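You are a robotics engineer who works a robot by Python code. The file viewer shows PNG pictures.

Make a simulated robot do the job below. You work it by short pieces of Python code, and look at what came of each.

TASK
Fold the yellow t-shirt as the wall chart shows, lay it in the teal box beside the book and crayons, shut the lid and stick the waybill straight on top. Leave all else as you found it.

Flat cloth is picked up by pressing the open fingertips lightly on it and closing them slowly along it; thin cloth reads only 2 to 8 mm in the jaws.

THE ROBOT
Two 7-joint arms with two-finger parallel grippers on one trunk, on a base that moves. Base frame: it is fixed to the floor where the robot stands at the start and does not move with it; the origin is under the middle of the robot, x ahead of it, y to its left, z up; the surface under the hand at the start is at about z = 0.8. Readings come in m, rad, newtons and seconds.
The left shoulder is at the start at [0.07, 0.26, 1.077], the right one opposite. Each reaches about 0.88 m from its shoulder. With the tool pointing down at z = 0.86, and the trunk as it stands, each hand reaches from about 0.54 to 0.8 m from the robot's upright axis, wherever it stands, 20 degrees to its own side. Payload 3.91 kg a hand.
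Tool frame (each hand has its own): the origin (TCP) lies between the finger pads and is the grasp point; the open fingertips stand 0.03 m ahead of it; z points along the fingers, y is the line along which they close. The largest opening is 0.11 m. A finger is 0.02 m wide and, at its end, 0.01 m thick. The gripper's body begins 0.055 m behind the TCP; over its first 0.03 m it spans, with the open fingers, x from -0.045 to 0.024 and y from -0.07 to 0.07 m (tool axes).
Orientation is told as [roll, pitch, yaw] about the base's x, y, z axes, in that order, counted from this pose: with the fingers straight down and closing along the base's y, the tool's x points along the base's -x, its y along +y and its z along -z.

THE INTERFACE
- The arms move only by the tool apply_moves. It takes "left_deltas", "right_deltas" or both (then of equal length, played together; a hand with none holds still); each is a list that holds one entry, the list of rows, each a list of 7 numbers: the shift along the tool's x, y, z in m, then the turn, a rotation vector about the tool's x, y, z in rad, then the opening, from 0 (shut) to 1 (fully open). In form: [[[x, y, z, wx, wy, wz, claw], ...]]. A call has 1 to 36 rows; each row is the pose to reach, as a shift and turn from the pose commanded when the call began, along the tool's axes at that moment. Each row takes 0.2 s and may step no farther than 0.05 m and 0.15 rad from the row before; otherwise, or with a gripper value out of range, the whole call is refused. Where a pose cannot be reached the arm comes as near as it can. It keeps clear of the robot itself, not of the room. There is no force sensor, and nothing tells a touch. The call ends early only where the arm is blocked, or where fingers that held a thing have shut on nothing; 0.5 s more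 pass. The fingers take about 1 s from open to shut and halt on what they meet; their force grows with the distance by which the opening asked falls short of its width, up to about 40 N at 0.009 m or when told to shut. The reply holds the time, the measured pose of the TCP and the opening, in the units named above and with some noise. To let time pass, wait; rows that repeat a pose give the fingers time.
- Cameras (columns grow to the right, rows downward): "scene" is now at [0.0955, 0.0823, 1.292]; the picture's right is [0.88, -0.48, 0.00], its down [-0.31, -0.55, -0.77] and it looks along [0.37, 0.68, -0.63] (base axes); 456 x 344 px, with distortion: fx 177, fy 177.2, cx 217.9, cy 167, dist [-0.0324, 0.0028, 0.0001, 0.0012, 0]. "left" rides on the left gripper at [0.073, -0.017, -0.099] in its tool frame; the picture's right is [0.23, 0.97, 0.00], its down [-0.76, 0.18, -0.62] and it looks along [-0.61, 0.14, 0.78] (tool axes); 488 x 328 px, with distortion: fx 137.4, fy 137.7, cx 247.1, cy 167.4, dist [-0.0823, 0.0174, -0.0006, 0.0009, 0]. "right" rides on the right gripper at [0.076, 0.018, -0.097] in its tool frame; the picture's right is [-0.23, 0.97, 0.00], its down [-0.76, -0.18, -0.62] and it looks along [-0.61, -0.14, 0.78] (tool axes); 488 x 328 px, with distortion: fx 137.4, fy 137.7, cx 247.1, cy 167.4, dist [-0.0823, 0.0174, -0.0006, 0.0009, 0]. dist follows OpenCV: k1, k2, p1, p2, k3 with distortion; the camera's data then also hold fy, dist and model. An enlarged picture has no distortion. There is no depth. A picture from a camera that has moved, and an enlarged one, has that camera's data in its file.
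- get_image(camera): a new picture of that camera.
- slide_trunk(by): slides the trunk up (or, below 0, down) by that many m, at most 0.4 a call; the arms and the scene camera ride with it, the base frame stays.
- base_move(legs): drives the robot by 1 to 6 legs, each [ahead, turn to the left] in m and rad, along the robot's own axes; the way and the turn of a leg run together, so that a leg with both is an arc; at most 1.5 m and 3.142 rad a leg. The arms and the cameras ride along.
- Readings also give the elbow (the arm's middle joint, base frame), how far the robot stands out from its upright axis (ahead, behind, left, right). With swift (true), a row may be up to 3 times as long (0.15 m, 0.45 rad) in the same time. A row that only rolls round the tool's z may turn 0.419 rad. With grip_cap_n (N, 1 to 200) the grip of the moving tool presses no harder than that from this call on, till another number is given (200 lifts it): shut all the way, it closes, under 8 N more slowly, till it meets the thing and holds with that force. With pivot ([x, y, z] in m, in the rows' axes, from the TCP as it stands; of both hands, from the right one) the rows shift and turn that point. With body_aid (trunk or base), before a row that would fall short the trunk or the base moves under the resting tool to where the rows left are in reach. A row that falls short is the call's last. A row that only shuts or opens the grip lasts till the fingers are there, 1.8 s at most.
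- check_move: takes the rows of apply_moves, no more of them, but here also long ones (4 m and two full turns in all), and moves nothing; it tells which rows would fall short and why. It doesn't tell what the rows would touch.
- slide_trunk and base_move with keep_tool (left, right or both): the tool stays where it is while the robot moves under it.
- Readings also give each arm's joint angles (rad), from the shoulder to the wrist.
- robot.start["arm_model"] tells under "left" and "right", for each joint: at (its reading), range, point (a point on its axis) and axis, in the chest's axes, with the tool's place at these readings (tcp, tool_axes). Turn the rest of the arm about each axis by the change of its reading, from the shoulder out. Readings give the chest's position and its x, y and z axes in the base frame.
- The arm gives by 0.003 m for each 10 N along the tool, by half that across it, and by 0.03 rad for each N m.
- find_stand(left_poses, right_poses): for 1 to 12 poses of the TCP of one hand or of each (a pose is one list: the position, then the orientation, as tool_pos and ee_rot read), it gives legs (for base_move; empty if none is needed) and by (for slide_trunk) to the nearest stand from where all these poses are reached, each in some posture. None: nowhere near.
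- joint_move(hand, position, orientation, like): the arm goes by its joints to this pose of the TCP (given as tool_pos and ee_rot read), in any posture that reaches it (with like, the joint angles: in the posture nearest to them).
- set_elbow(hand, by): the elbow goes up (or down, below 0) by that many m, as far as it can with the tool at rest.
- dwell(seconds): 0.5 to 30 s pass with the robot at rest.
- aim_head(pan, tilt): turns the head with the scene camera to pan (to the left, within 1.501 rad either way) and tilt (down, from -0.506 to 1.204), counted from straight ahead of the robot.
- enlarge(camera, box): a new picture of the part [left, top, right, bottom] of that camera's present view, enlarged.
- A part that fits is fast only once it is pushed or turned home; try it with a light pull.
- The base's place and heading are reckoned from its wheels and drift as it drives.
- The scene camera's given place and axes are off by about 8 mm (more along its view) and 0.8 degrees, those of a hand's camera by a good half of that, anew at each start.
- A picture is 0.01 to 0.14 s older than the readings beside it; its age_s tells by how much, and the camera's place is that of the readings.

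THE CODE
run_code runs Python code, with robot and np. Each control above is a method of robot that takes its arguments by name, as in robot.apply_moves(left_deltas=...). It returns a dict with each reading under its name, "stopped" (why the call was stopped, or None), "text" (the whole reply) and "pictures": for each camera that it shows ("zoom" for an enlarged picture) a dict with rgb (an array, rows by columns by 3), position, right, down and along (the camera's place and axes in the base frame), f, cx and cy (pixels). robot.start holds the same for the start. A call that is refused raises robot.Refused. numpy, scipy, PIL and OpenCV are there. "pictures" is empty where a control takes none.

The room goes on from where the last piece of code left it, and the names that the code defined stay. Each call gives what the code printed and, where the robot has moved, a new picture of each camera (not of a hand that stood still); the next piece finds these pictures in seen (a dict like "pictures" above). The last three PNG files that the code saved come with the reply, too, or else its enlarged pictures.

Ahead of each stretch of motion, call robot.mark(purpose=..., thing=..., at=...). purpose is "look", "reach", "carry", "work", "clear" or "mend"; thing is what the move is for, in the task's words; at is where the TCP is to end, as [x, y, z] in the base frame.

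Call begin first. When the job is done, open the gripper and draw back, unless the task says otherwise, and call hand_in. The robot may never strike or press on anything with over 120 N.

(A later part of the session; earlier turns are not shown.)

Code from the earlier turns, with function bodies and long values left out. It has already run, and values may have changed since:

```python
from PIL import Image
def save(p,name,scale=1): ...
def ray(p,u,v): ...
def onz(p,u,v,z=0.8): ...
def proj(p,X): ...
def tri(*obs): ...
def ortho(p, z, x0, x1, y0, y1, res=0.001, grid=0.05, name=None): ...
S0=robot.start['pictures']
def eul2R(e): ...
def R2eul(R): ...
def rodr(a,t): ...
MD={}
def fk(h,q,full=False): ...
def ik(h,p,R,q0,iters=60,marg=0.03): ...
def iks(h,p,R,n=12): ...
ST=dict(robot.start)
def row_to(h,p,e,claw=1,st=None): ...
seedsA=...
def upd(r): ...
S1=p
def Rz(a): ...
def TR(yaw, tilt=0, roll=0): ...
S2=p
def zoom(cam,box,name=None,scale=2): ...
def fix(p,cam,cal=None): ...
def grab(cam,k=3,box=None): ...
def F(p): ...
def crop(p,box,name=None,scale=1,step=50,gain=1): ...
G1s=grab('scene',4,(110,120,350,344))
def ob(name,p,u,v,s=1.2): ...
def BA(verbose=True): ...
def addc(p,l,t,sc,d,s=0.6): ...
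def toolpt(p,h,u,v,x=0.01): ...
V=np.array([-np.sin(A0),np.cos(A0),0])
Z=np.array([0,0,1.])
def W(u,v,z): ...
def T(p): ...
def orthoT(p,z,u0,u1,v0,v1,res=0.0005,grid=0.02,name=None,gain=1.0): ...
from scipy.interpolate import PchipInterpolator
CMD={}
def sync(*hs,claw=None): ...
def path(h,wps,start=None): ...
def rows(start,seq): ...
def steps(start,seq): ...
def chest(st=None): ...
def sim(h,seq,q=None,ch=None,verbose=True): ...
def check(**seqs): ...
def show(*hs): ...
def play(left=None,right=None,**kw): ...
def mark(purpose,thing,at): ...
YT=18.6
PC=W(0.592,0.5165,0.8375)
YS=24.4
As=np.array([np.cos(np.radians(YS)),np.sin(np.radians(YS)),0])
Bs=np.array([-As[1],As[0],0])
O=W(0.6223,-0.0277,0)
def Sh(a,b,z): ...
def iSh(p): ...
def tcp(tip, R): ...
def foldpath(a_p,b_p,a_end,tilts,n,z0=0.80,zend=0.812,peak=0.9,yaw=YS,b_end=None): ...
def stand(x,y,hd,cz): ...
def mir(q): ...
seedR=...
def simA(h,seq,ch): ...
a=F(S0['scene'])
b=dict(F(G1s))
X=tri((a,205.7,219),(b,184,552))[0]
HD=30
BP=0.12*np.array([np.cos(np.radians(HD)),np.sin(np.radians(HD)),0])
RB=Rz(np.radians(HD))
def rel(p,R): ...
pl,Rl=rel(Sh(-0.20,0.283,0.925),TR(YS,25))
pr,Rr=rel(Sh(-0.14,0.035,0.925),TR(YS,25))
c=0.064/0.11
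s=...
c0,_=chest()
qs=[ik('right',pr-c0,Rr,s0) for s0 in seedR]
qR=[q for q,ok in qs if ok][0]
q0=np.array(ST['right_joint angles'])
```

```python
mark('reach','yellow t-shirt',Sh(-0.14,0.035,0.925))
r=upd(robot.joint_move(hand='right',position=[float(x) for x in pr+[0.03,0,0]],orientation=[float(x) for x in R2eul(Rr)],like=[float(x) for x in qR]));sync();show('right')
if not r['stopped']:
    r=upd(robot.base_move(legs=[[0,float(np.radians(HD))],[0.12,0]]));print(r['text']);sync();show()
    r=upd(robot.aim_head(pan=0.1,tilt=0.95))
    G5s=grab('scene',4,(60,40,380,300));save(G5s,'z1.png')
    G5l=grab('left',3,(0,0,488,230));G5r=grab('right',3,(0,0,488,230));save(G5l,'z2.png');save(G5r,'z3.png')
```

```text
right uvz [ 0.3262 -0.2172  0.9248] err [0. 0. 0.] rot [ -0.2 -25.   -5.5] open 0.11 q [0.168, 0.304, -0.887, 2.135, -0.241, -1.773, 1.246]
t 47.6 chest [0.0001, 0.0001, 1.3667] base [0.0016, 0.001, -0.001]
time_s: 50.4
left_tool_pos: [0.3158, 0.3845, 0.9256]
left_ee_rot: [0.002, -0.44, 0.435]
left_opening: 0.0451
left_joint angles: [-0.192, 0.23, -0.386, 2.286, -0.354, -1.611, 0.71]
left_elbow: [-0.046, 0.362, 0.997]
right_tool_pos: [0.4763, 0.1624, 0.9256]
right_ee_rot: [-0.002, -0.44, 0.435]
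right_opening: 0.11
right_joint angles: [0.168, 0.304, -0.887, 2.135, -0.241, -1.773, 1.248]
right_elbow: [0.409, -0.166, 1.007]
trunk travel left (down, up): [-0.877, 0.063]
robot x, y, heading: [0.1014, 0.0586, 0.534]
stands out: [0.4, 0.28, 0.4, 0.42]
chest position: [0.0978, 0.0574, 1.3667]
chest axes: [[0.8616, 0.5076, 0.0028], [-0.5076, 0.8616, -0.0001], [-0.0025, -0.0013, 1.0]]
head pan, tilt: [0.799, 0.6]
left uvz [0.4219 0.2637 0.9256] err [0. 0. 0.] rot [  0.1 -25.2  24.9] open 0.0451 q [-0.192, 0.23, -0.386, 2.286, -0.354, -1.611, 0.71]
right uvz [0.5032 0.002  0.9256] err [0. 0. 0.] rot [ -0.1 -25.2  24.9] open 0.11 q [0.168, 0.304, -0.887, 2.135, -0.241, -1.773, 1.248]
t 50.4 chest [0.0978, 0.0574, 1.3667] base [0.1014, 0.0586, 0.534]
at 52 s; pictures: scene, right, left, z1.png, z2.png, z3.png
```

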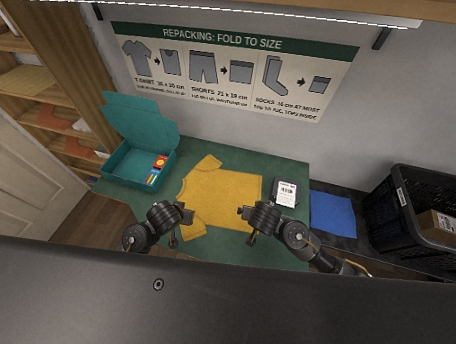

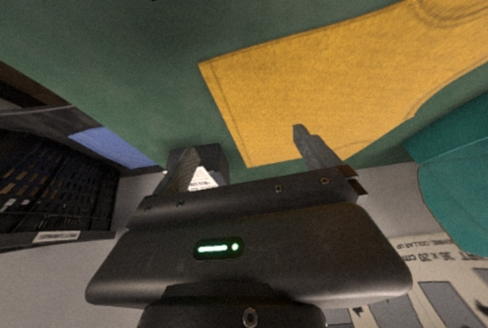

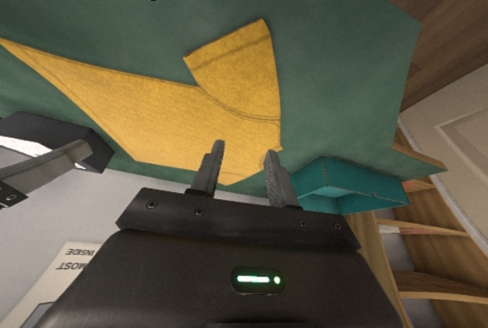

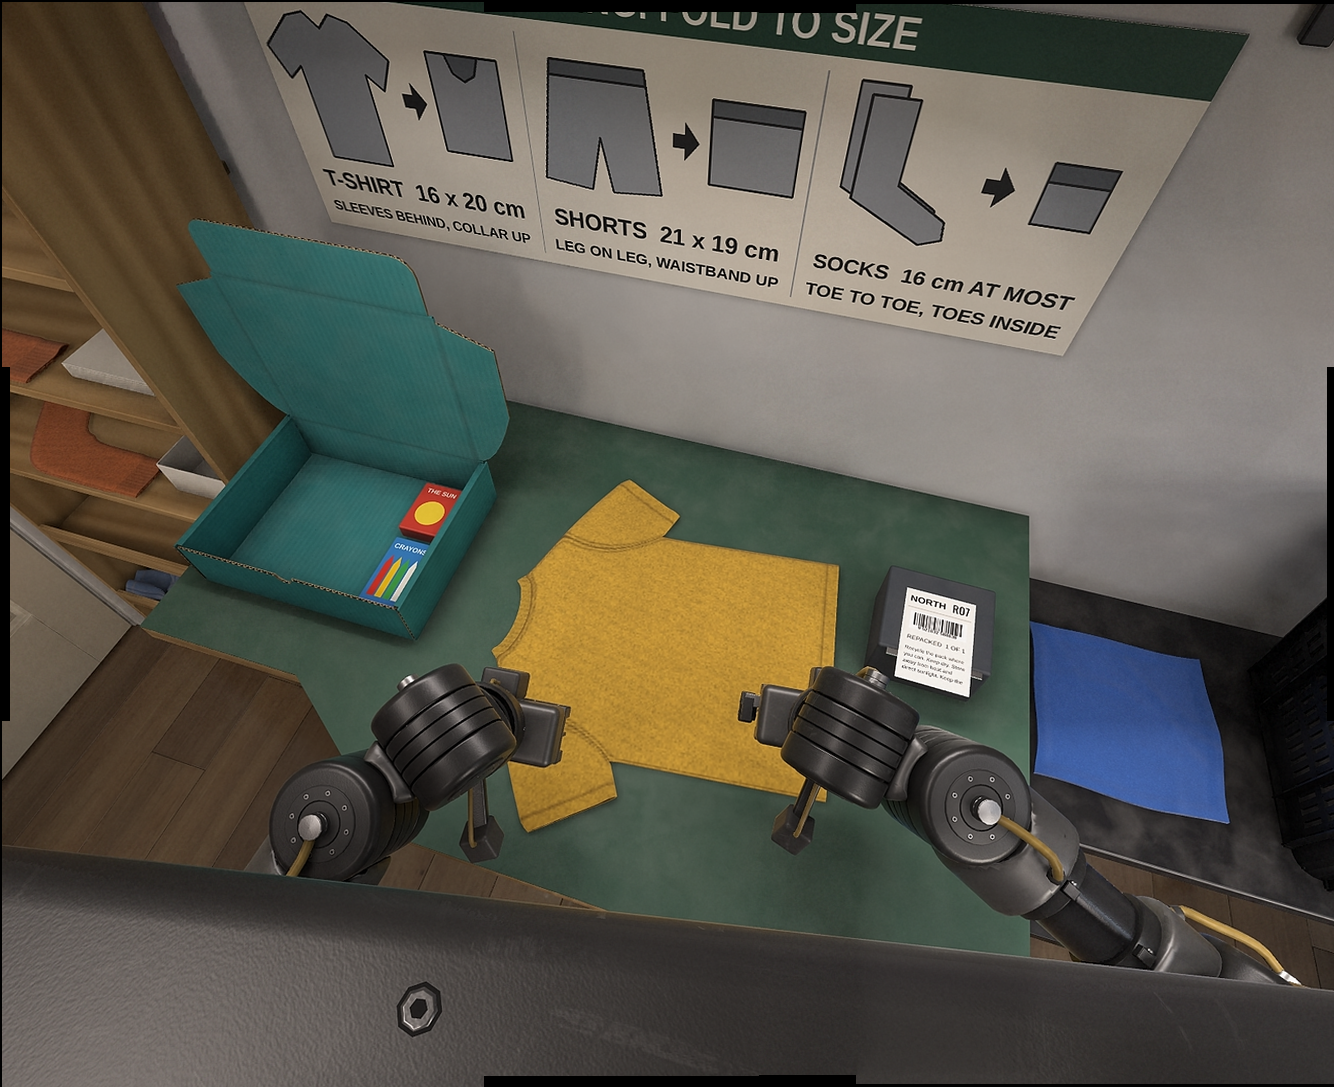

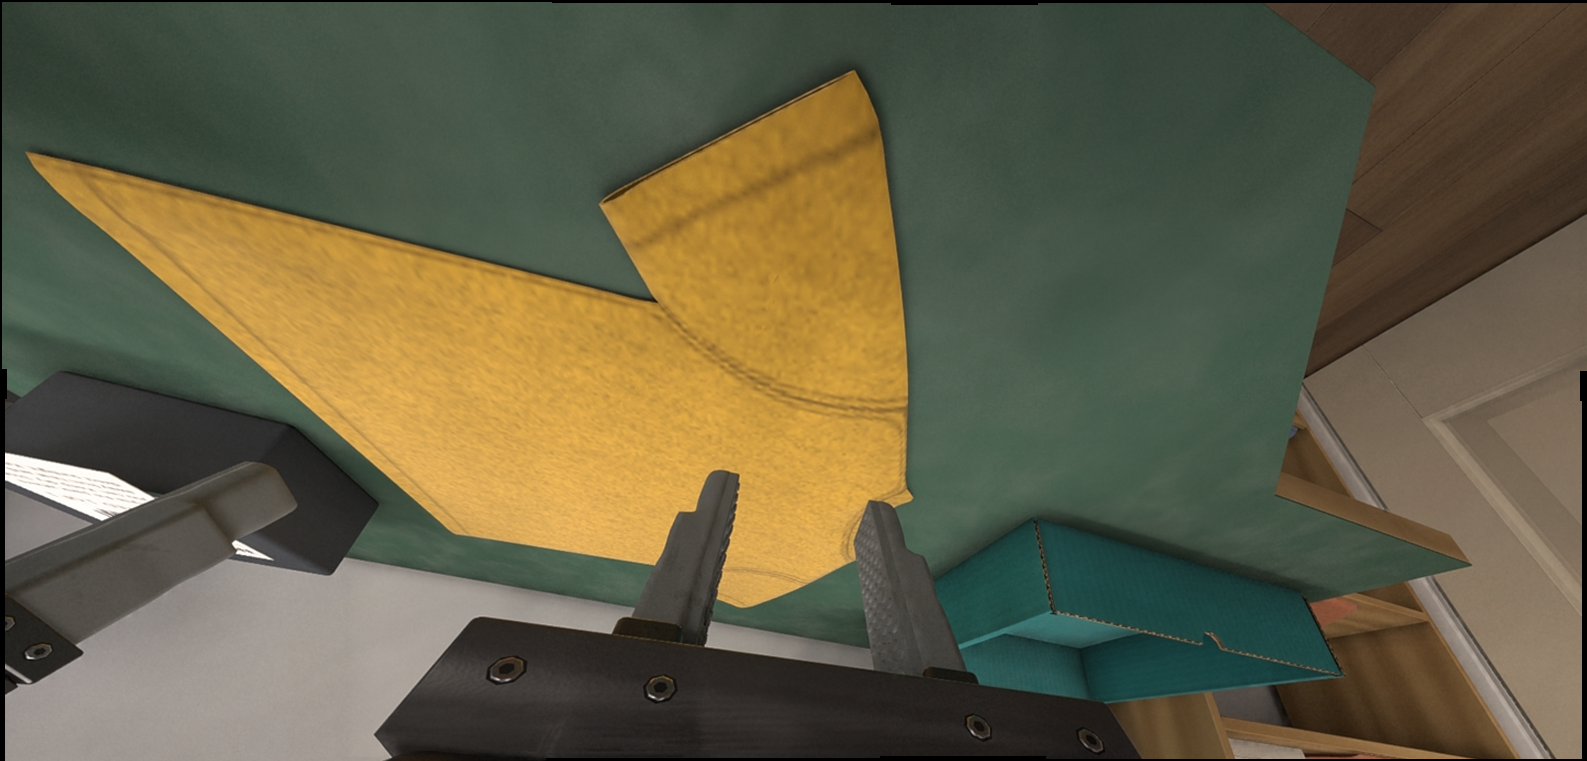

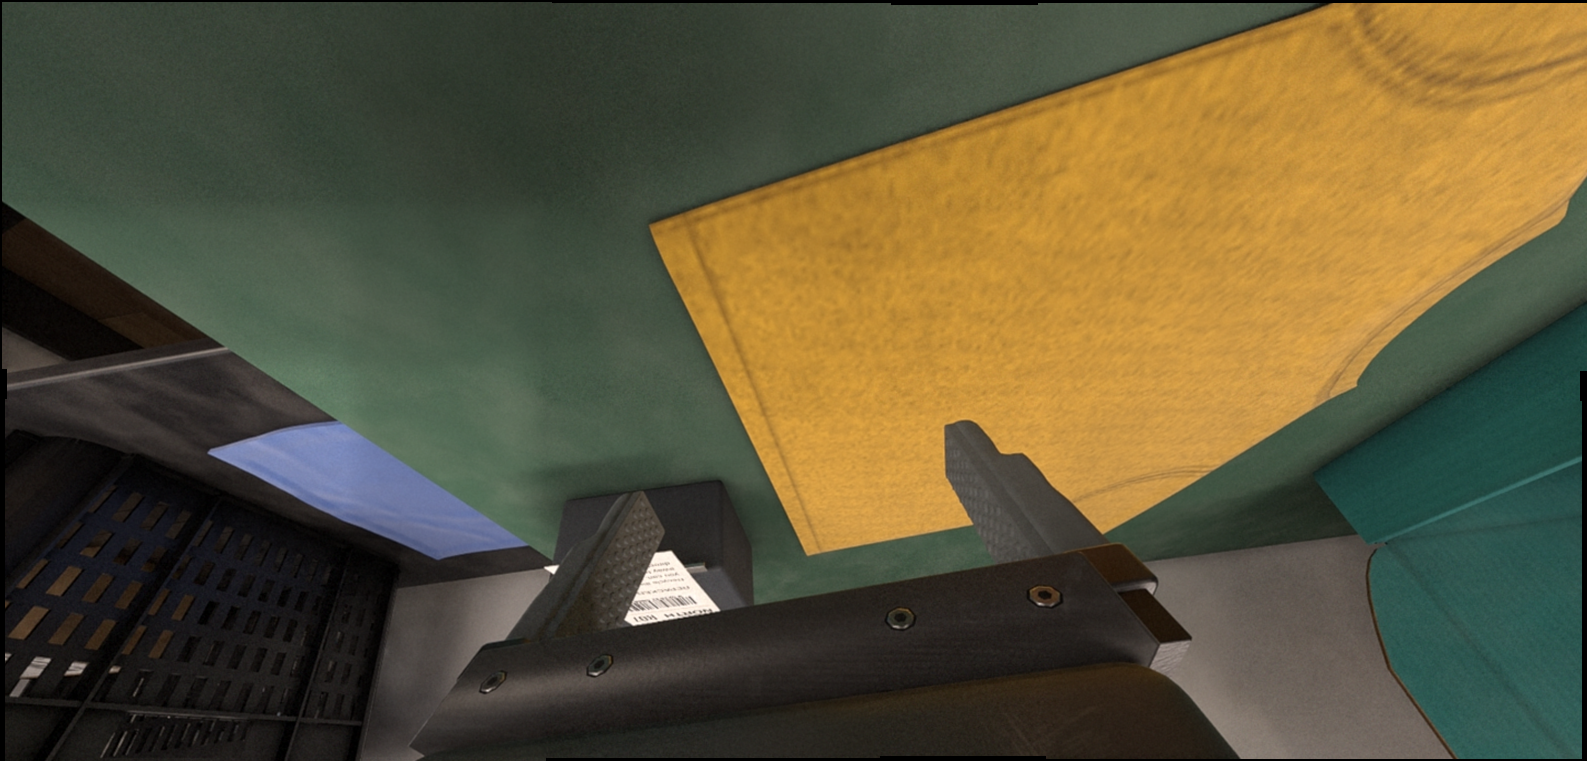

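```python
sync();show()
def orthoS(p,z,a0,a1,b0,b1,res=0.0005,grid=0.02,name=None,gain=1.0):
    q=dict(F(p));Rr=Rz(-np.radians(YS));q['position']=q['position']-O
    for k in('position','right','down','along'): q[k]=Rr@q[k]
    if gain!=1:q['rgb']=np.clip(q['rgb'].astype(float)*gain,0,255).astype(np.uint8)
    return ortho(q,z,a0,a1,b0,b1,res,grid,name)
orthoS(G5s,0.802,-0.28,0.28,-0.06,0.46,name='z1.png',res=0.0006)
orthoS(G5l,0.802,-0.28,0.1,-0.06,0.46,name='z2.png')
for n,p,uv in[('hemN',G5r,(650,225)),('hemN',G5l,(26,152)),('hemN',G5s,(826,801)),('hemF',G5r,(808,556)),('hemF',G5s,(838,565)),('slNup',G5l,(855,70)),('slNup',G5s,(526,833)),('slNlo',G5l,(599,203)),('slNlo',G5s,(617,796)),('slFup',G5s,(629,480)),('neckN',G5l,(913,498))]:
    print(n,p['cam'],iSh(onz(F(p),*uv,0.802)))
print(tri((F(G5l),26,152),(F(G5r),650,225),(F(G5s),826,801)))
```

```text
left uvz [0.4248 0.2643 0.9247] err [0. 0. 0.] rot [  0.1 -25.1  24.9] open 0.0451 q [-0.192, 0.23, -0.386, 2.286, -0.354, -1.611, 0.71]
right uvz [0.5062 0.0025 0.9246] err [0. 0. 0.] rot [ -0.1 -25.   24.9] open 0.11 q [0.168, 0.304, -0.887, 2.133, -0.241, -1.773, 1.248]
t 51.9 chest [0.1012, 0.0593, 1.3668] base [0.1016, 0.0587, 0.534]
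hemN right [-0.1499  0.0058  0.802 ]
hemN left [-0.1489  0.0048  0.802 ]
hemN scene [-0.1499  0.0028  0.802 ]
hemF right [0.1475 0.0081 0.802 ]
hemF scene [0.1476 0.008  0.802 ]
slNup left [-0.2397  0.2988  0.802 ]
slNup scene [-0.2427  0.2987  0.802 ]
slNlo left [-0.1867  0.2173  0.802 ]
slNlo scene [-0.1887  0.2169  0.802 ]
slFup scene [0.2324 0.3028 0.802 ]
neckN left [-0.055   0.4032  0.802 ]
(array([0.4611, 0.1143, 0.8012]), [0.0007664354117311277, 0.0014129961180174351, 0.0014555787311885309])
at 52 s; pictures: z1.png, z2.png
```

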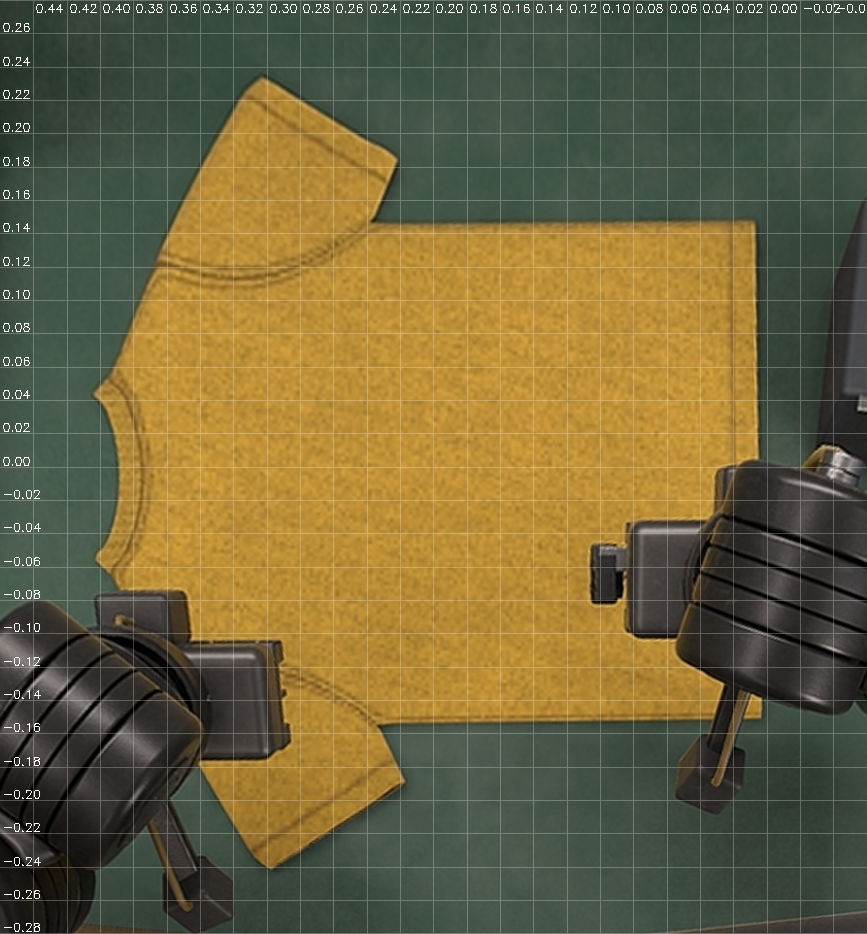

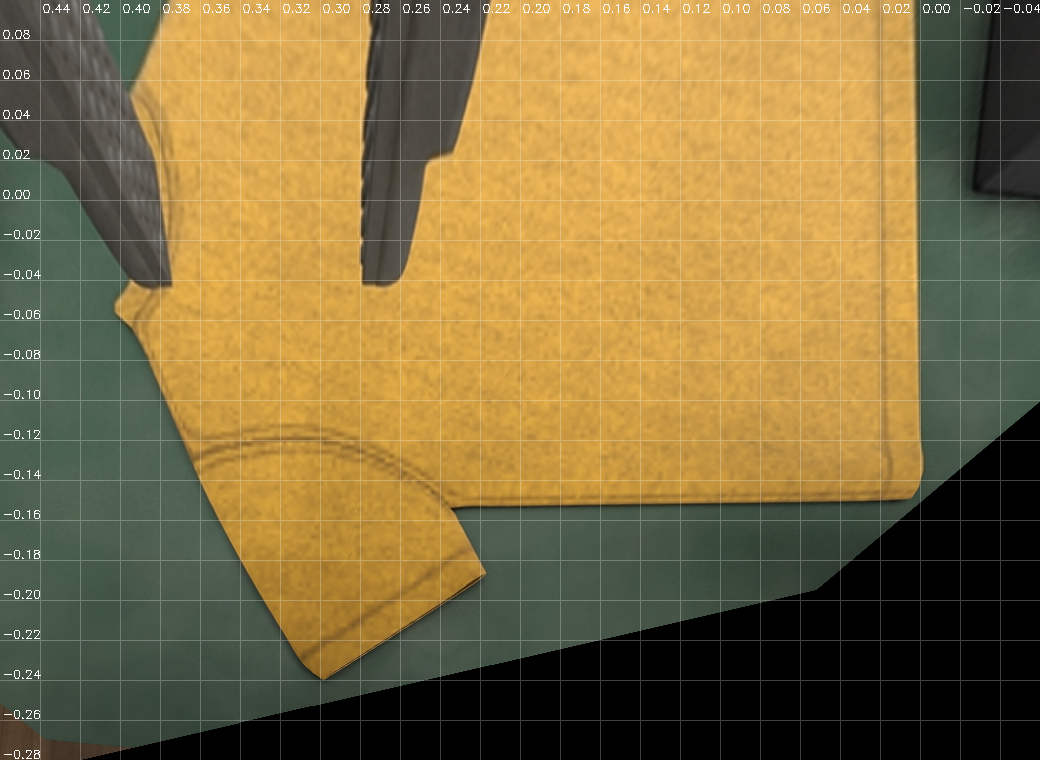

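```python
Rp=TR(YS,8)
pL=tcp(Sh(-0.207,0.288,0.801),Rp);pR=tcp(Sh(-0.137,0.037,0.801),Rp)
sL=path('left',[(pL+[0,0,0.03],TR(YS,12),0.04,4),(pL+[0,0,0.006],Rp,0.04,2),(pL,Rp,0.04,2)])
sR=path('right',[(pR+[0,0,0.03],TR(YS,12),0.04,4),(pR+[0,0,0.006],Rp,0.04,2),(pR,Rp,0.04,2)])
fL=foldpath(-0.207,0.288,0.035,[8,22,0],16);fR=foldpath(-0.137,0.037,-0.030,[8,10,0],16)
check(left=sL+fL,right=sR+fR)
mark('reach','yellow t-shirt',pL)
play(left=sL,right=sR)
a=grab('left',3,(150,80,350,230));b=grab('right',3,(150,80,350,230));save(a,'z1.png');save(b,'z2.png')
```

```text
left 24 rows, steps [0.026 0.083]
right 24 rows, steps [0.021 0.068]
every row is in reach
left uvz [0.3825 0.2373 0.8333] err [-0.6 -0.2  1.5] rot [ 0.  -8.1 24.4] open 0.0392 q [-0.248, 0.124, -0.372, 2.037, -0.309, -1.628, 0.592]
right uvz [ 0.4773 -0.0051  0.832 ] err [-0.8  0.   0.2] rot [ 0.  -8.  24.4] open 0.0403 q [-0.042, 0.129, -0.62, 1.885, -0.12, -1.674, 0.855]
t 53.9 chest [0.1009, 0.0589, 1.3669] base [0.1016, 0.0587, 0.534]
at 54 s; pictures: scene, right, left, z1.png, z2.png
```

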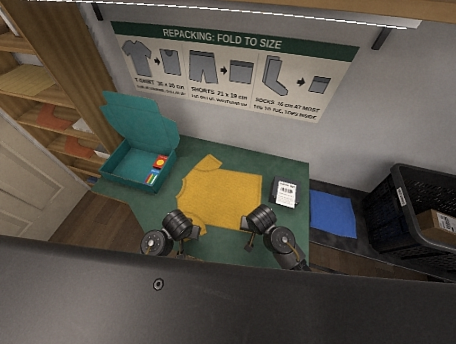

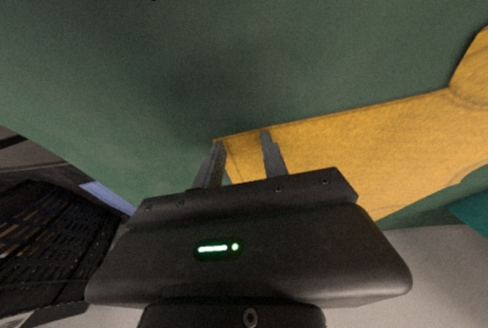

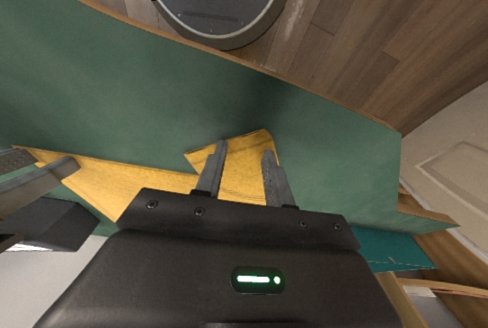

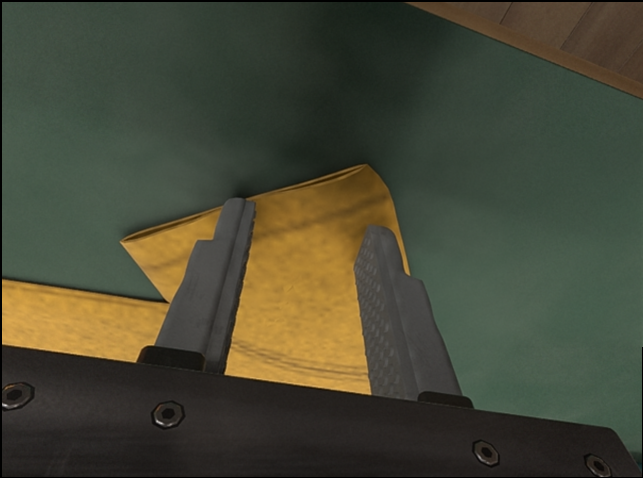

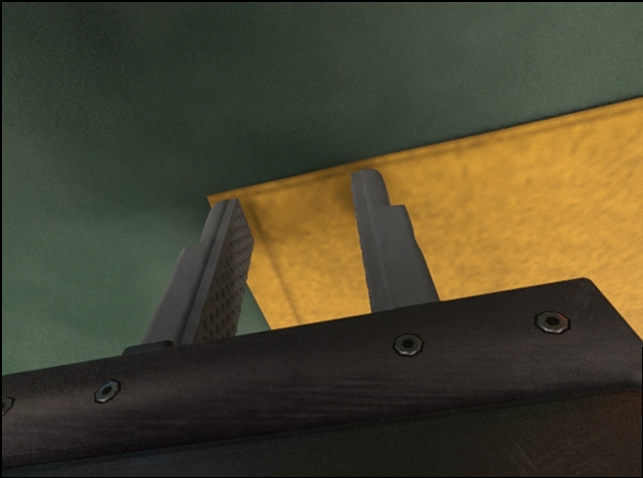

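```python
def closing(h,p=None,n=7,w0=None,p_end=None):
    p0,R,c=CMD[h];p=p0 if p is None else p;w0=w0 or c*0.11;p_end=p if p_end is None else p_end
    ws=np.linspace(w0,0.013,n)
    return [(p+(p_end-p)*(w0-w)/w0,R,w/0.11) for w in ws]+[(p_end,R,0.0)]*3
mark('work','yellow t-shirt',pL)
play(left=closing('left'),right=closing('right',pR-[0,0,0.0013]))
a=grab('left',3,(150,80,350,230));b=grab('right',3,(150,80,350,230));save(a,'z1.png',1.5);save(b,'z2.png',1.5)
```

```text
left uvz [0.3822 0.2369 0.8334] err [-0.9 -0.6  1.6] rot [-0.3 -8.  24.4] open 0.0046 q [-0.253, 0.112, -0.358, 2.037, -0.307, -1.628, 0.574]
right uvz [ 0.4771 -0.0048  0.8319] err [-1.   0.3  1.4] rot [ 0.  -8.2 24.5] open 0.0046 q [-0.038, 0.134, -0.628, 1.885, -0.119, -1.67, 0.864]
t 66.5 chest [0.1008, 0.0588, 1.3668] base [0.1016, 0.0587, 0.534]
at 67 s; pictures: scene, right, left, z1.png, z2.png
```

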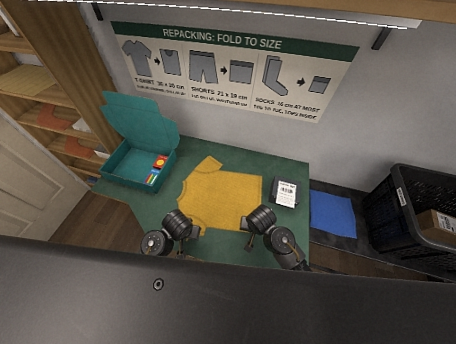

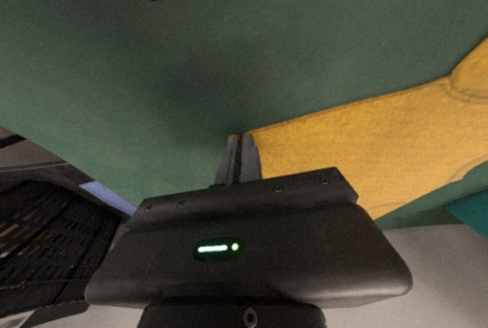

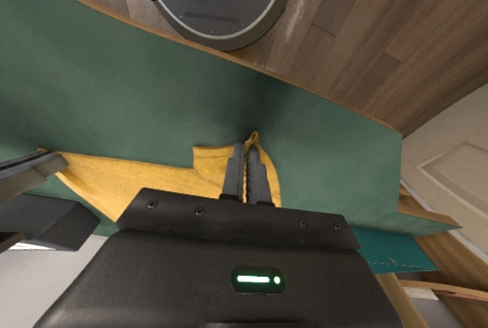

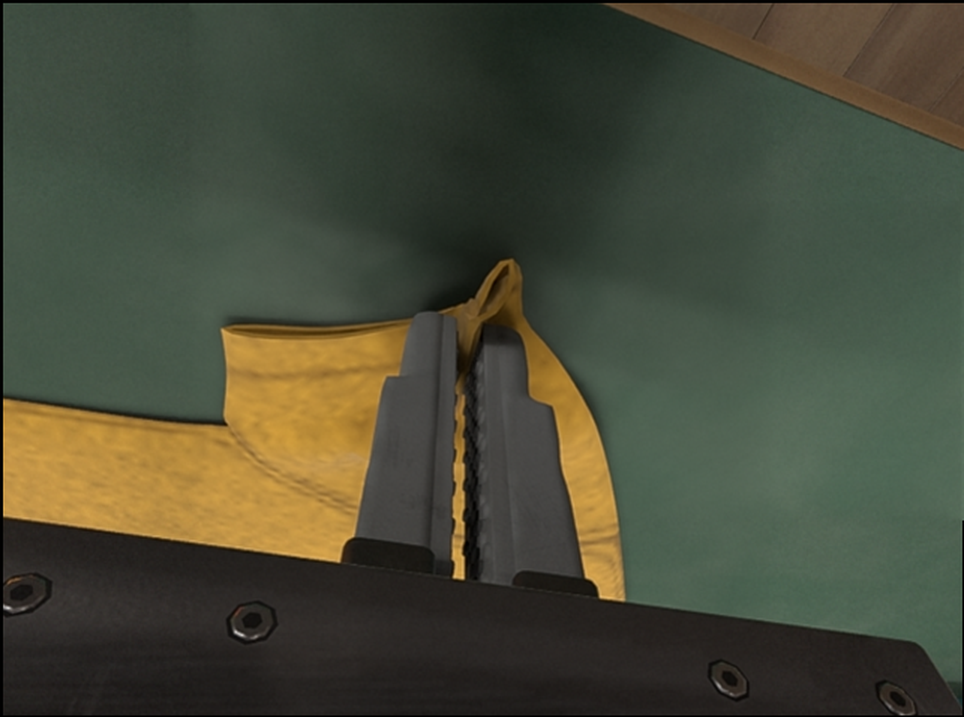

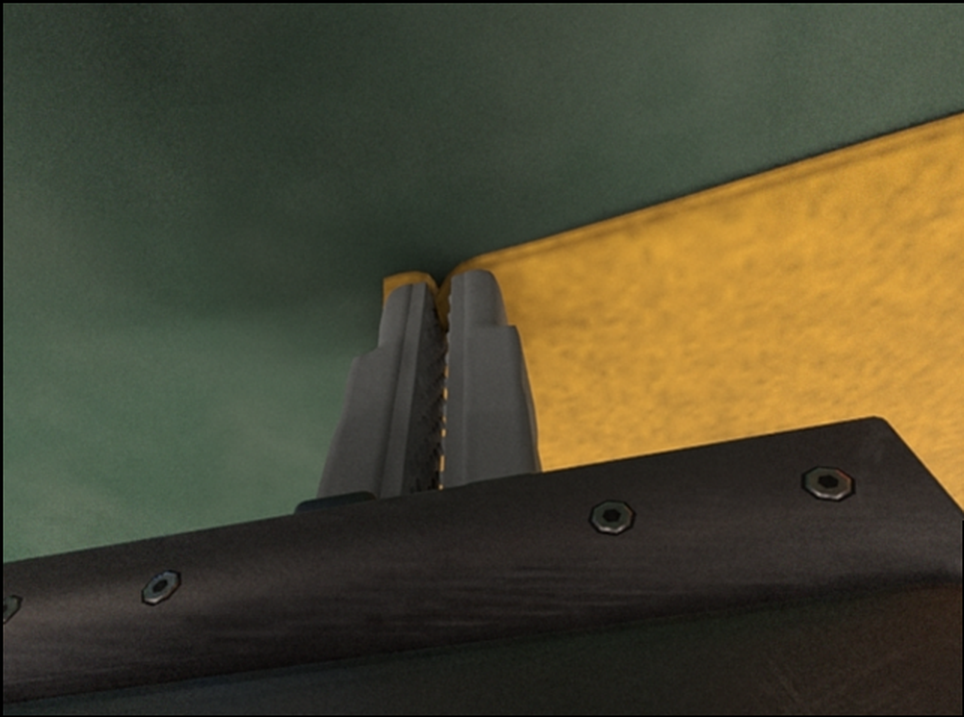

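```python
fL=foldpath(-0.207,0.288,0.035,[8,22,0],16,b_end=0.284);fR=foldpath(-0.137,0.037,-0.030,[8,10,0],16,b_end=0.045,zend=0.815)
mark('work','yellow t-shirt',fL[-1][0])
play(left=fL[:9],right=fR[:9])
def looks(ks=4,hands=('left','right'),box=(130,120,320,260)):
    global Gs,Gl,Gr
    Gs=grab('scene',ks,box);ims=[]
    if 'left' in hands: Gl=grab('left',2,(0,0,488,230));ims.append(Gl['rgb'])
    if 'right' in hands: Gr=grab('right',2,(0,0,488,230));ims.append(Gr['rgb'])
    save(Gs,'z1.png',1.3)
    if ims:
        w=min(i.shape[1] for i in ims);Image.fromarray(np.vstack([i[:,:w] for i in ims])).save('z2.png')
looks()
```

```text
left uvz [0.5155 0.2485 0.9401] err [-0.2 -0.2 -0.4] rot [  0.  -21.7  24.4] open 0.0033 q [0.038, 0.042, -0.351, 2.079, -0.253, -1.738, 0.494]
right uvz [0.5384 0.0059 0.8849] err [ 0.2  0.3 -0.1] rot [ 0.2 -9.7 24.4] open 0.0044 q [0.07, 0.04, -0.51, 1.897, -0.112, -1.799, 0.724]
t 68.8 chest [0.1015, 0.0595, 1.3668] base [0.1016, 0.0587, 0.534]
at 69 s; pictures: scene, right, left, z1.png, z2.png
```

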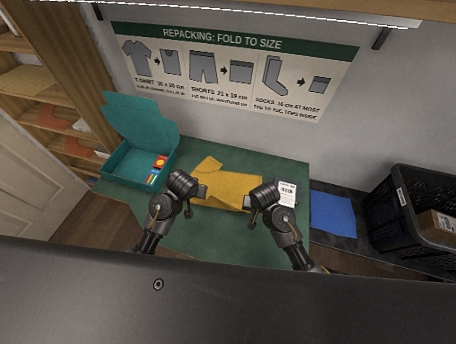

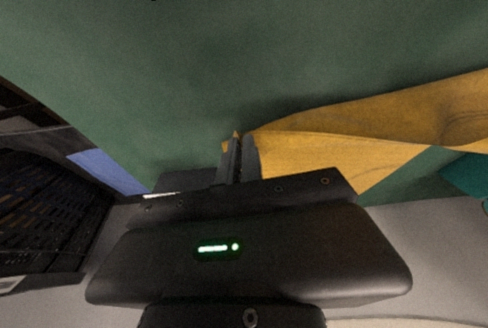

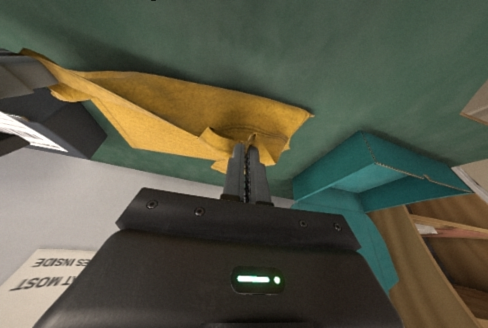

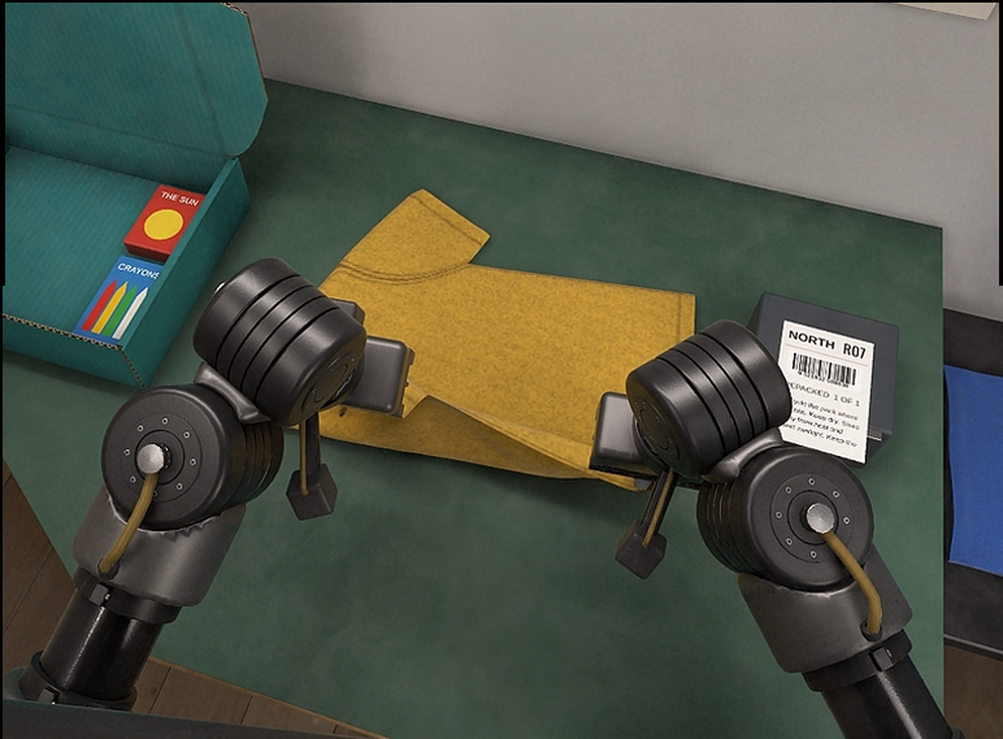

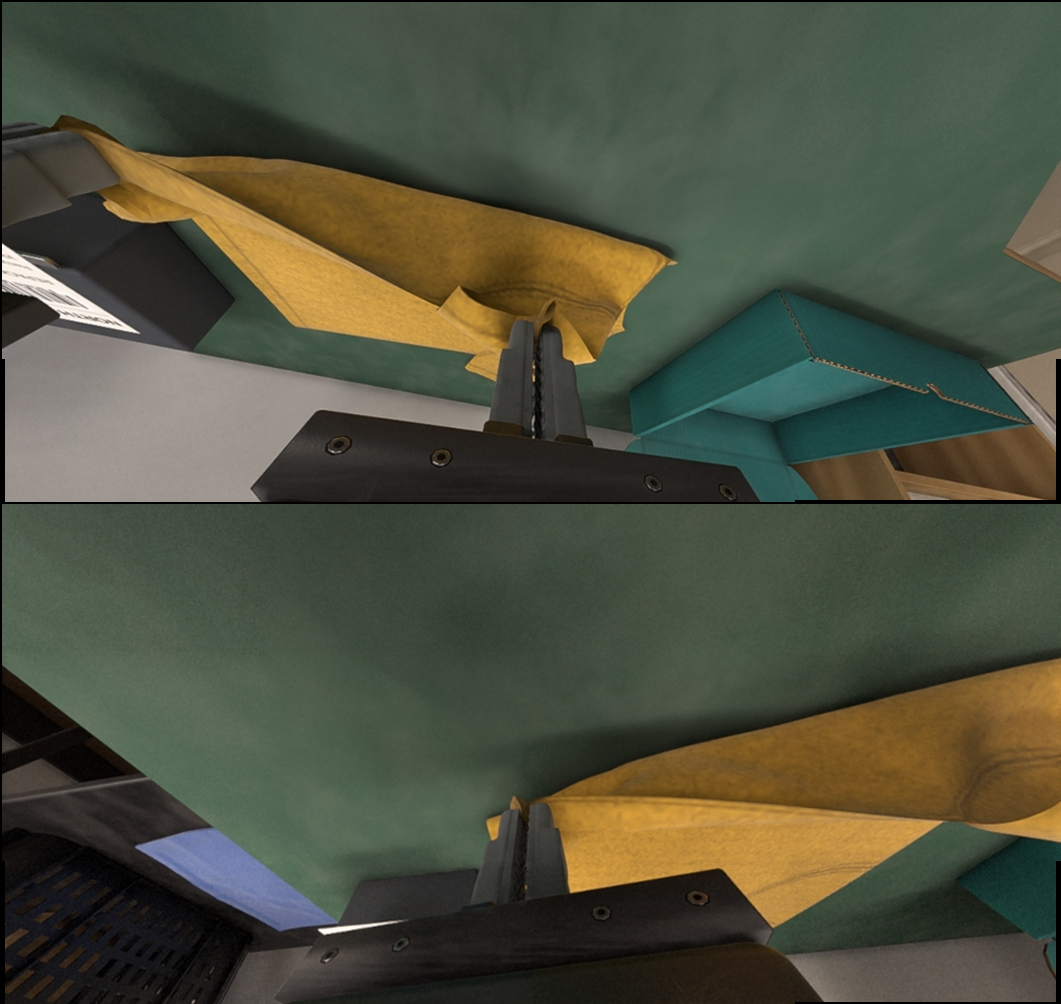

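```python
a=orthoS(Gs,0.803,-0.16,0.26,-0.04,0.44,res=0.0007);b=orthoS(Gl,0.803,-0.16,0.26,-0.04,0.44,res=0.0007)
Image.fromarray(np.hstack([a,b])).save('z1.png')
print(iSh(ST['left_tool_pos']),iSh(ST['right_tool_pos']))
z=zoom('left',[0,20,130,120],'z2.png',2);z=zoom('right',[190,100,330,200],'z3.png',2)
```

```text
[-0.0784  0.2855  0.9401] [-0.0801  0.0419  0.8849]
at 72 s; pictures: z1.png, z2.png, z3.png
```

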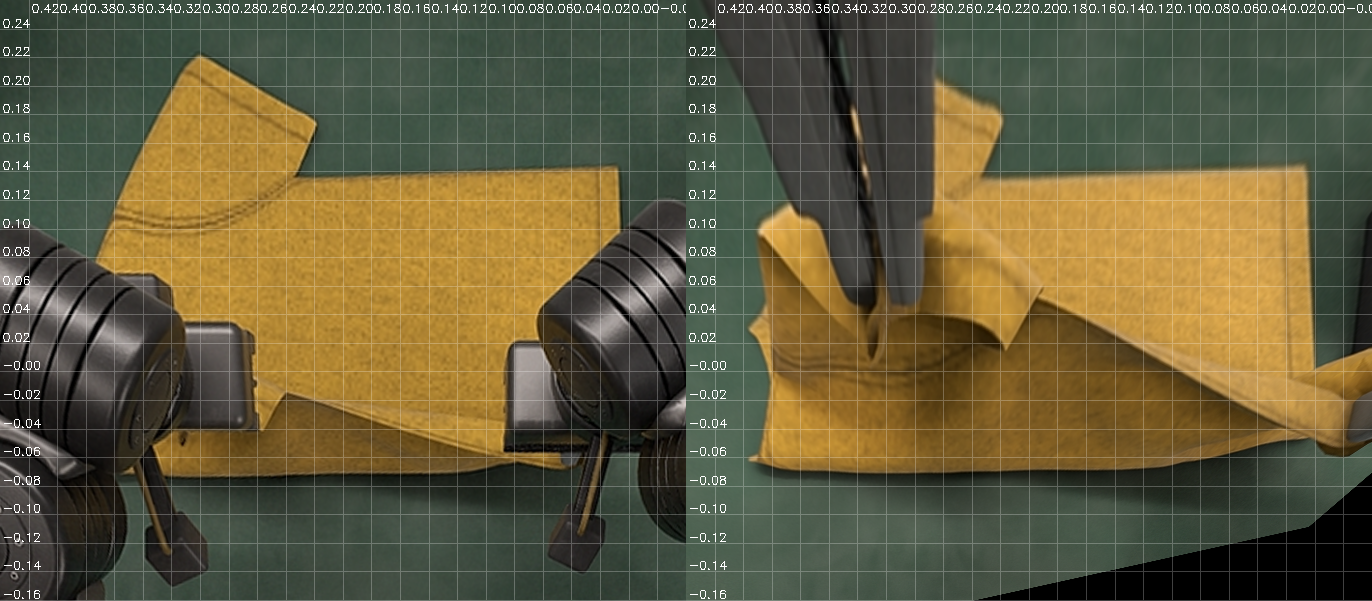

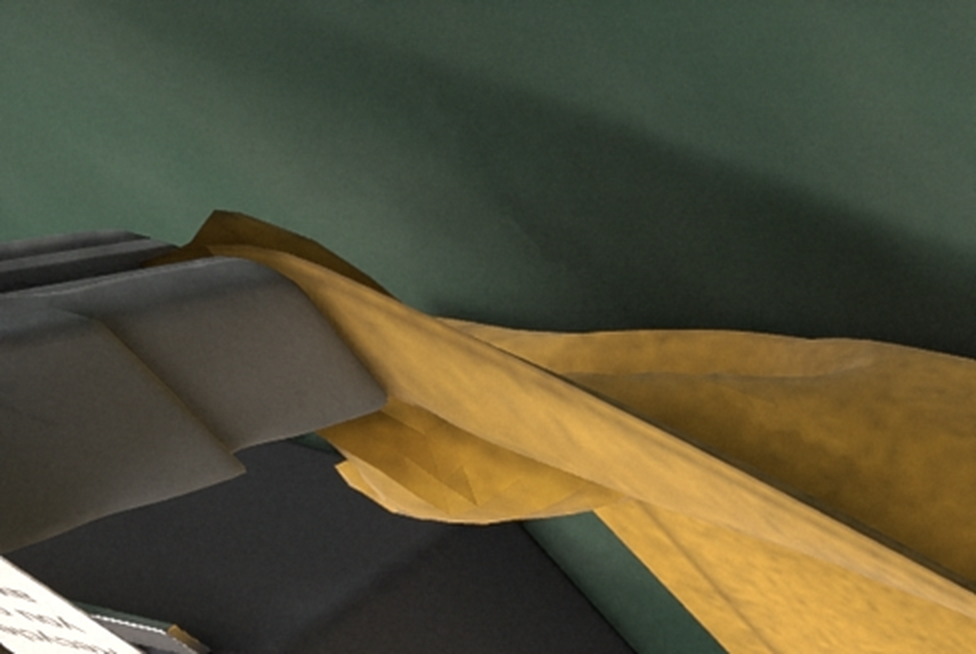

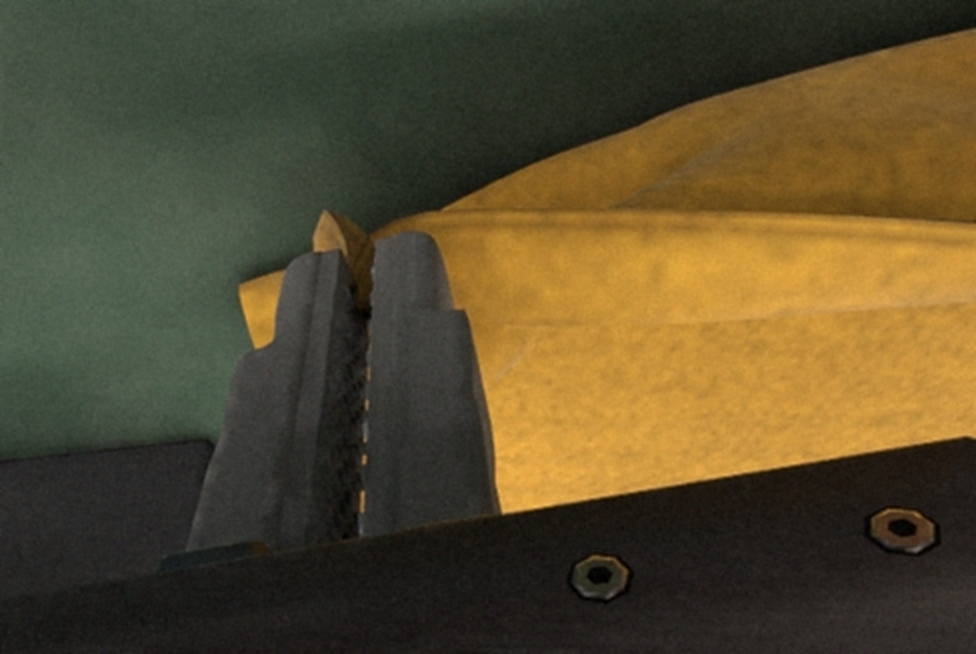

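```python
def tippath(h,wps,start=None):
    """wps: (tip point, R, opening, rows): the fingertips follow the curve"""
    p,R,c=start or CMD[h]
    s=path(h,wps,start=(p+0.03*R[:,2],R,c))
    return [(q-0.03*Rq[:,2],Rq,cq) for q,Rq,cq in s]
for tl in(-30,-40,-50,-60):
    sL=tippath('left',[(Sh(-0.02,0.286,0.875),TR(YS,tl*0.4),None,8),(Sh(0.012,0.288,0.822),TR(YS,tl),None,8)])
    sR=tippath('right',[(Sh(-0.058,0.048,0.845),TR(YS,tl*0.5),None,8),(Sh(-0.042,0.053,0.822),TR(YS,tl),None,8)])
    print(tl);sim('left',sL);sim('right',sR);check(left=sL,right=sR)
```

```text
-30
left own model: short rows [3, 4, 5, 6, 7, 8, 9, 10, 11, 12] end [ 0.8  -0.19 -0.1   0.46  0.01 -1.8   0.11]
right own model: short rows [4, 5, 6, 7, 8, 9, 10, 11, 12, 13, 14, 15] end [ 0.48 -0.23 -0.08  0.98 -0.   -1.98  0.33]
left 16 rows, steps [0.01  0.089]
right 16 rows, steps [0.005 0.064]
left hand would fall short: row 3, 4, 5, 6, 7, 8, 9, 10, 11, 12, 13, 14, 15, 16 (row 3: the arm would meet the robot's body; short by 0.006 m and 0.052 rad; another posture of the arm reaches the last pose; with body_aid the robot looks for a place from which the rows are in reach)
right hand would fall short: row 7, 8, 9, 10, 11, 12, 13, 14, 15, 16 (row 7: joint 6 at its end (1 is at the shoulder); short by 0.004 m and 0.052 rad; another posture of the arm reaches the last pose; with body_aid the robot looks for a place from which the rows are in reach)
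-40
left own model: short rows [3, 4, 5, 6, 7, 8, 9, 10, 14, 15] end [ 0.84 -0.2  -0.08  0.36 -0.   -1.9   0.12]
right own model: short rows [3, 4, 5, 6, 7, 8, 9, 10, 11, 12] end [ 0.8  -0.29 -0.25  0.3   0.99 -1.92 -0.56]
left 16 rows, steps [0.01  0.095]
right 16 rows, steps [0.005 0.075]
left hand would fall short: row 3, 4, 5, 6, 7, 8, 9, 10, 11, 12, 13, 14, 15, 16 (row 3: the arm would meet the robot's body; short by 0.009 m and 0.07 rad; the last pose is in reach with the trunk moved by -0.1 m; with body_aid the robot looks for a place from which the rows are in reach)
right hand would fall short: row 6, 7, 8, 9, 10, 11, 12, 13, 14, 15, 16 (row 6: joint 6 at its end (1 is at the shoulder); short by 0.005 m and 0.087 rad; another posture of the arm reaches the last pose; with body_aid the robot looks for a place from which the rows are in reach)
-50
left own model: short rows [3, 4, 5, 6, 7, 8, 12, 13, 14, 15] end [ 0.83 -0.2  -0.07  0.36 -0.   -1.98  0.11]
right own model: short rows [3, 4, 5, 6, 7, 8, 9, 10, 15] end [ 0.82 -0.22  0.11  0.26 -0.   -1.92  0.3 ]
left 16 rows, steps [0.01  0.102]
right 16 rows, steps [0.005 0.085]
left hand would fall short: row 3, 4, 5, 6, 7, 8, 9, 10, 11, 12, 13, 14, 15, 16 (row 3: the arm would meet the robot's body; short by 0.01 m and 0.105 rad; no clear posture reaches the last pose from here; it does with the base 0.1 m ahead and 0.0 to the left and the trunk moved by -0.3; with body_aid the robot looks for a place from which the rows are in reach)
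right hand would fall short: row 5, 6, 7, 8, 9, 10, 11, 12, 13, 14, 15, 16 (row 5: joint 6 at its end (1 is at the shoulder); short by 0.004 m and 0.087 rad; the last pose is in reach with the trunk moved by -0.15 m; with body_aid the robot looks for a place from which the rows are in reach)
-60
left own model: short rows [2, 3, 4, 5, 6, 7, 11, 12, 13, 14, 15] end [ 0.82 -0.2  -0.05  0.36 -0.   -1.98  0.12]
right own model: short rows [2, 3, 4, 5, 6, 7, 8, 13, 14, 15] end [ 0.76 -0.23  0.15  0.37 -0.   -1.98  0.3 ]
left 16 rows, steps [0.01  0.109]
right 16 rows, steps [0.006 0.096]
left hand would fall short: row 3, 4, 5, 6, 7, 8, 9, 10, 11, 12, 13, 14, 15, 16 (row 3: the arm would meet the robot's body; short by 0.012 m and 0.122 rad; no clear posture reaches the last pose from here; it does with the base 0.1 m ahead and 0.0 to the left and the trunk moved by -0.3; with body_aid the robot looks for a place from which the rows are in reach)
right hand would fall short: row 4, 5, 6, 7, 8, 9, 10, 11, 12, 13, 14, 15, 16 (row 4: joint 6 at its end (1 is at the shoulder); short by 0.004 m and 0.052 rad; the last pose is in reach with the trunk moved by -0.2 m; with body_aid the robot looks for a place from which the rows are in reach)
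at 76 s; pictures: scene
```

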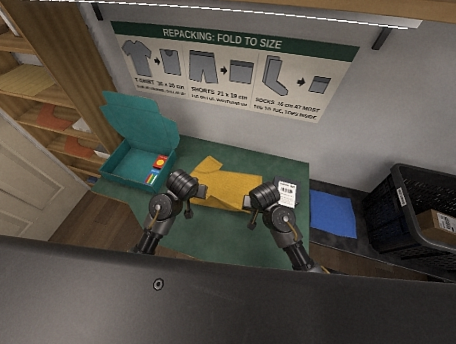

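```python
MD['left']['rng'][1,0]=-0.1;MD['right']['rng'][1,0]=-0.1
c0,Rc0=chest()
for dz in(0,0.055):
  for tl in(-10,-20,-30,-40,-50):
    out=[]
    for h,tip in(('left',Sh(0.012,0.288,0.822)),('right',Sh(-0.042,0.053,0.822))):
        R=TR(YS,tl);p=tip-0.03*R[:,2]
        qs=[q for q in iks(h,Rc0.T@(p-c0-[0,0,dz]),Rc0.T@R,25)]
        q0=np.array(ST[h+'_joint angles']);qs.sort(key=lambda q:np.abs(q-q0).max())
        out.append(np.round(qs[0],2) if qs else None)
    print(dz,tl,*out)
for tl in(-10,-20,-30):
    sL=tippath('left',[(Sh(-0.02,0.286,0.865),TR(YS,10),None,5),(Sh(0.012,0.288,0.822),TR(YS,0),None,4),(None,TR(YS,tl),None,8)])
    sR=tippath('right',[(Sh(-0.058,0.048,0.84),TR(YS,5),None,5),(Sh(-0.042,0.053,0.822),TR(YS,0),None,4),(None,TR(YS,tl),None,8)])
    print(tl);check(left=sL,right=sR)
```

```text
0 -10 [ 1.09  0.08 -1.48  0.75 -1.39 -0.27  2.1 ] [ 0.31 -0.07 -0.54  1.43  0.6  -1.94  0.05]
0 -20 None [ 1.09  0.11 -1.63  0.99 -1.41 -0.05  2.55]
0 -30 None [ 1.19 -0.07 -2.08  0.68 -1.29  0.53  2.46]
0 -40 None None
0 -50 None None
0.055 -10 [ 0.62 -0.07 -0.17  0.74 -0.89 -1.5   0.95] [ 0.84  0.13 -1.27  0.98 -1.4  -0.55  2.38]
0.055 -20 None [ 1.01  0.01 -1.67  0.68 -1.32 -0.03  2.35]
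0.055 -30 None None
0.055 -40 None None
0.055 -50 None None
-10
left 17 rows, steps [0.018 0.048]
right 17 rows, steps [0.009 0.023]
every row is in reach
-20
left 17 rows, steps [0.018 0.044]
right 17 rows, steps [0.008 0.056]
right hand would fall short: row 16, 17 (row 16: the arm would meet the robot's body; short by 0.003 m and 0.105 rad; another posture of the arm reaches the last pose; with body_aid the robot looks for a place from which the rows are in reach)
-30
left 17 rows, steps [0.018 0.078]
right 17 rows, steps [0.008 0.091]
right hand would fall short: row 13, 14, 15, 16, 17 (row 13: the arm would meet the robot's body; short by 0.002 m and 0.052 rad; another posture of the arm reaches the last pose; with body_aid the robot looks for a place from which the rows are in reach)
at 78 s; pictures: scene
```

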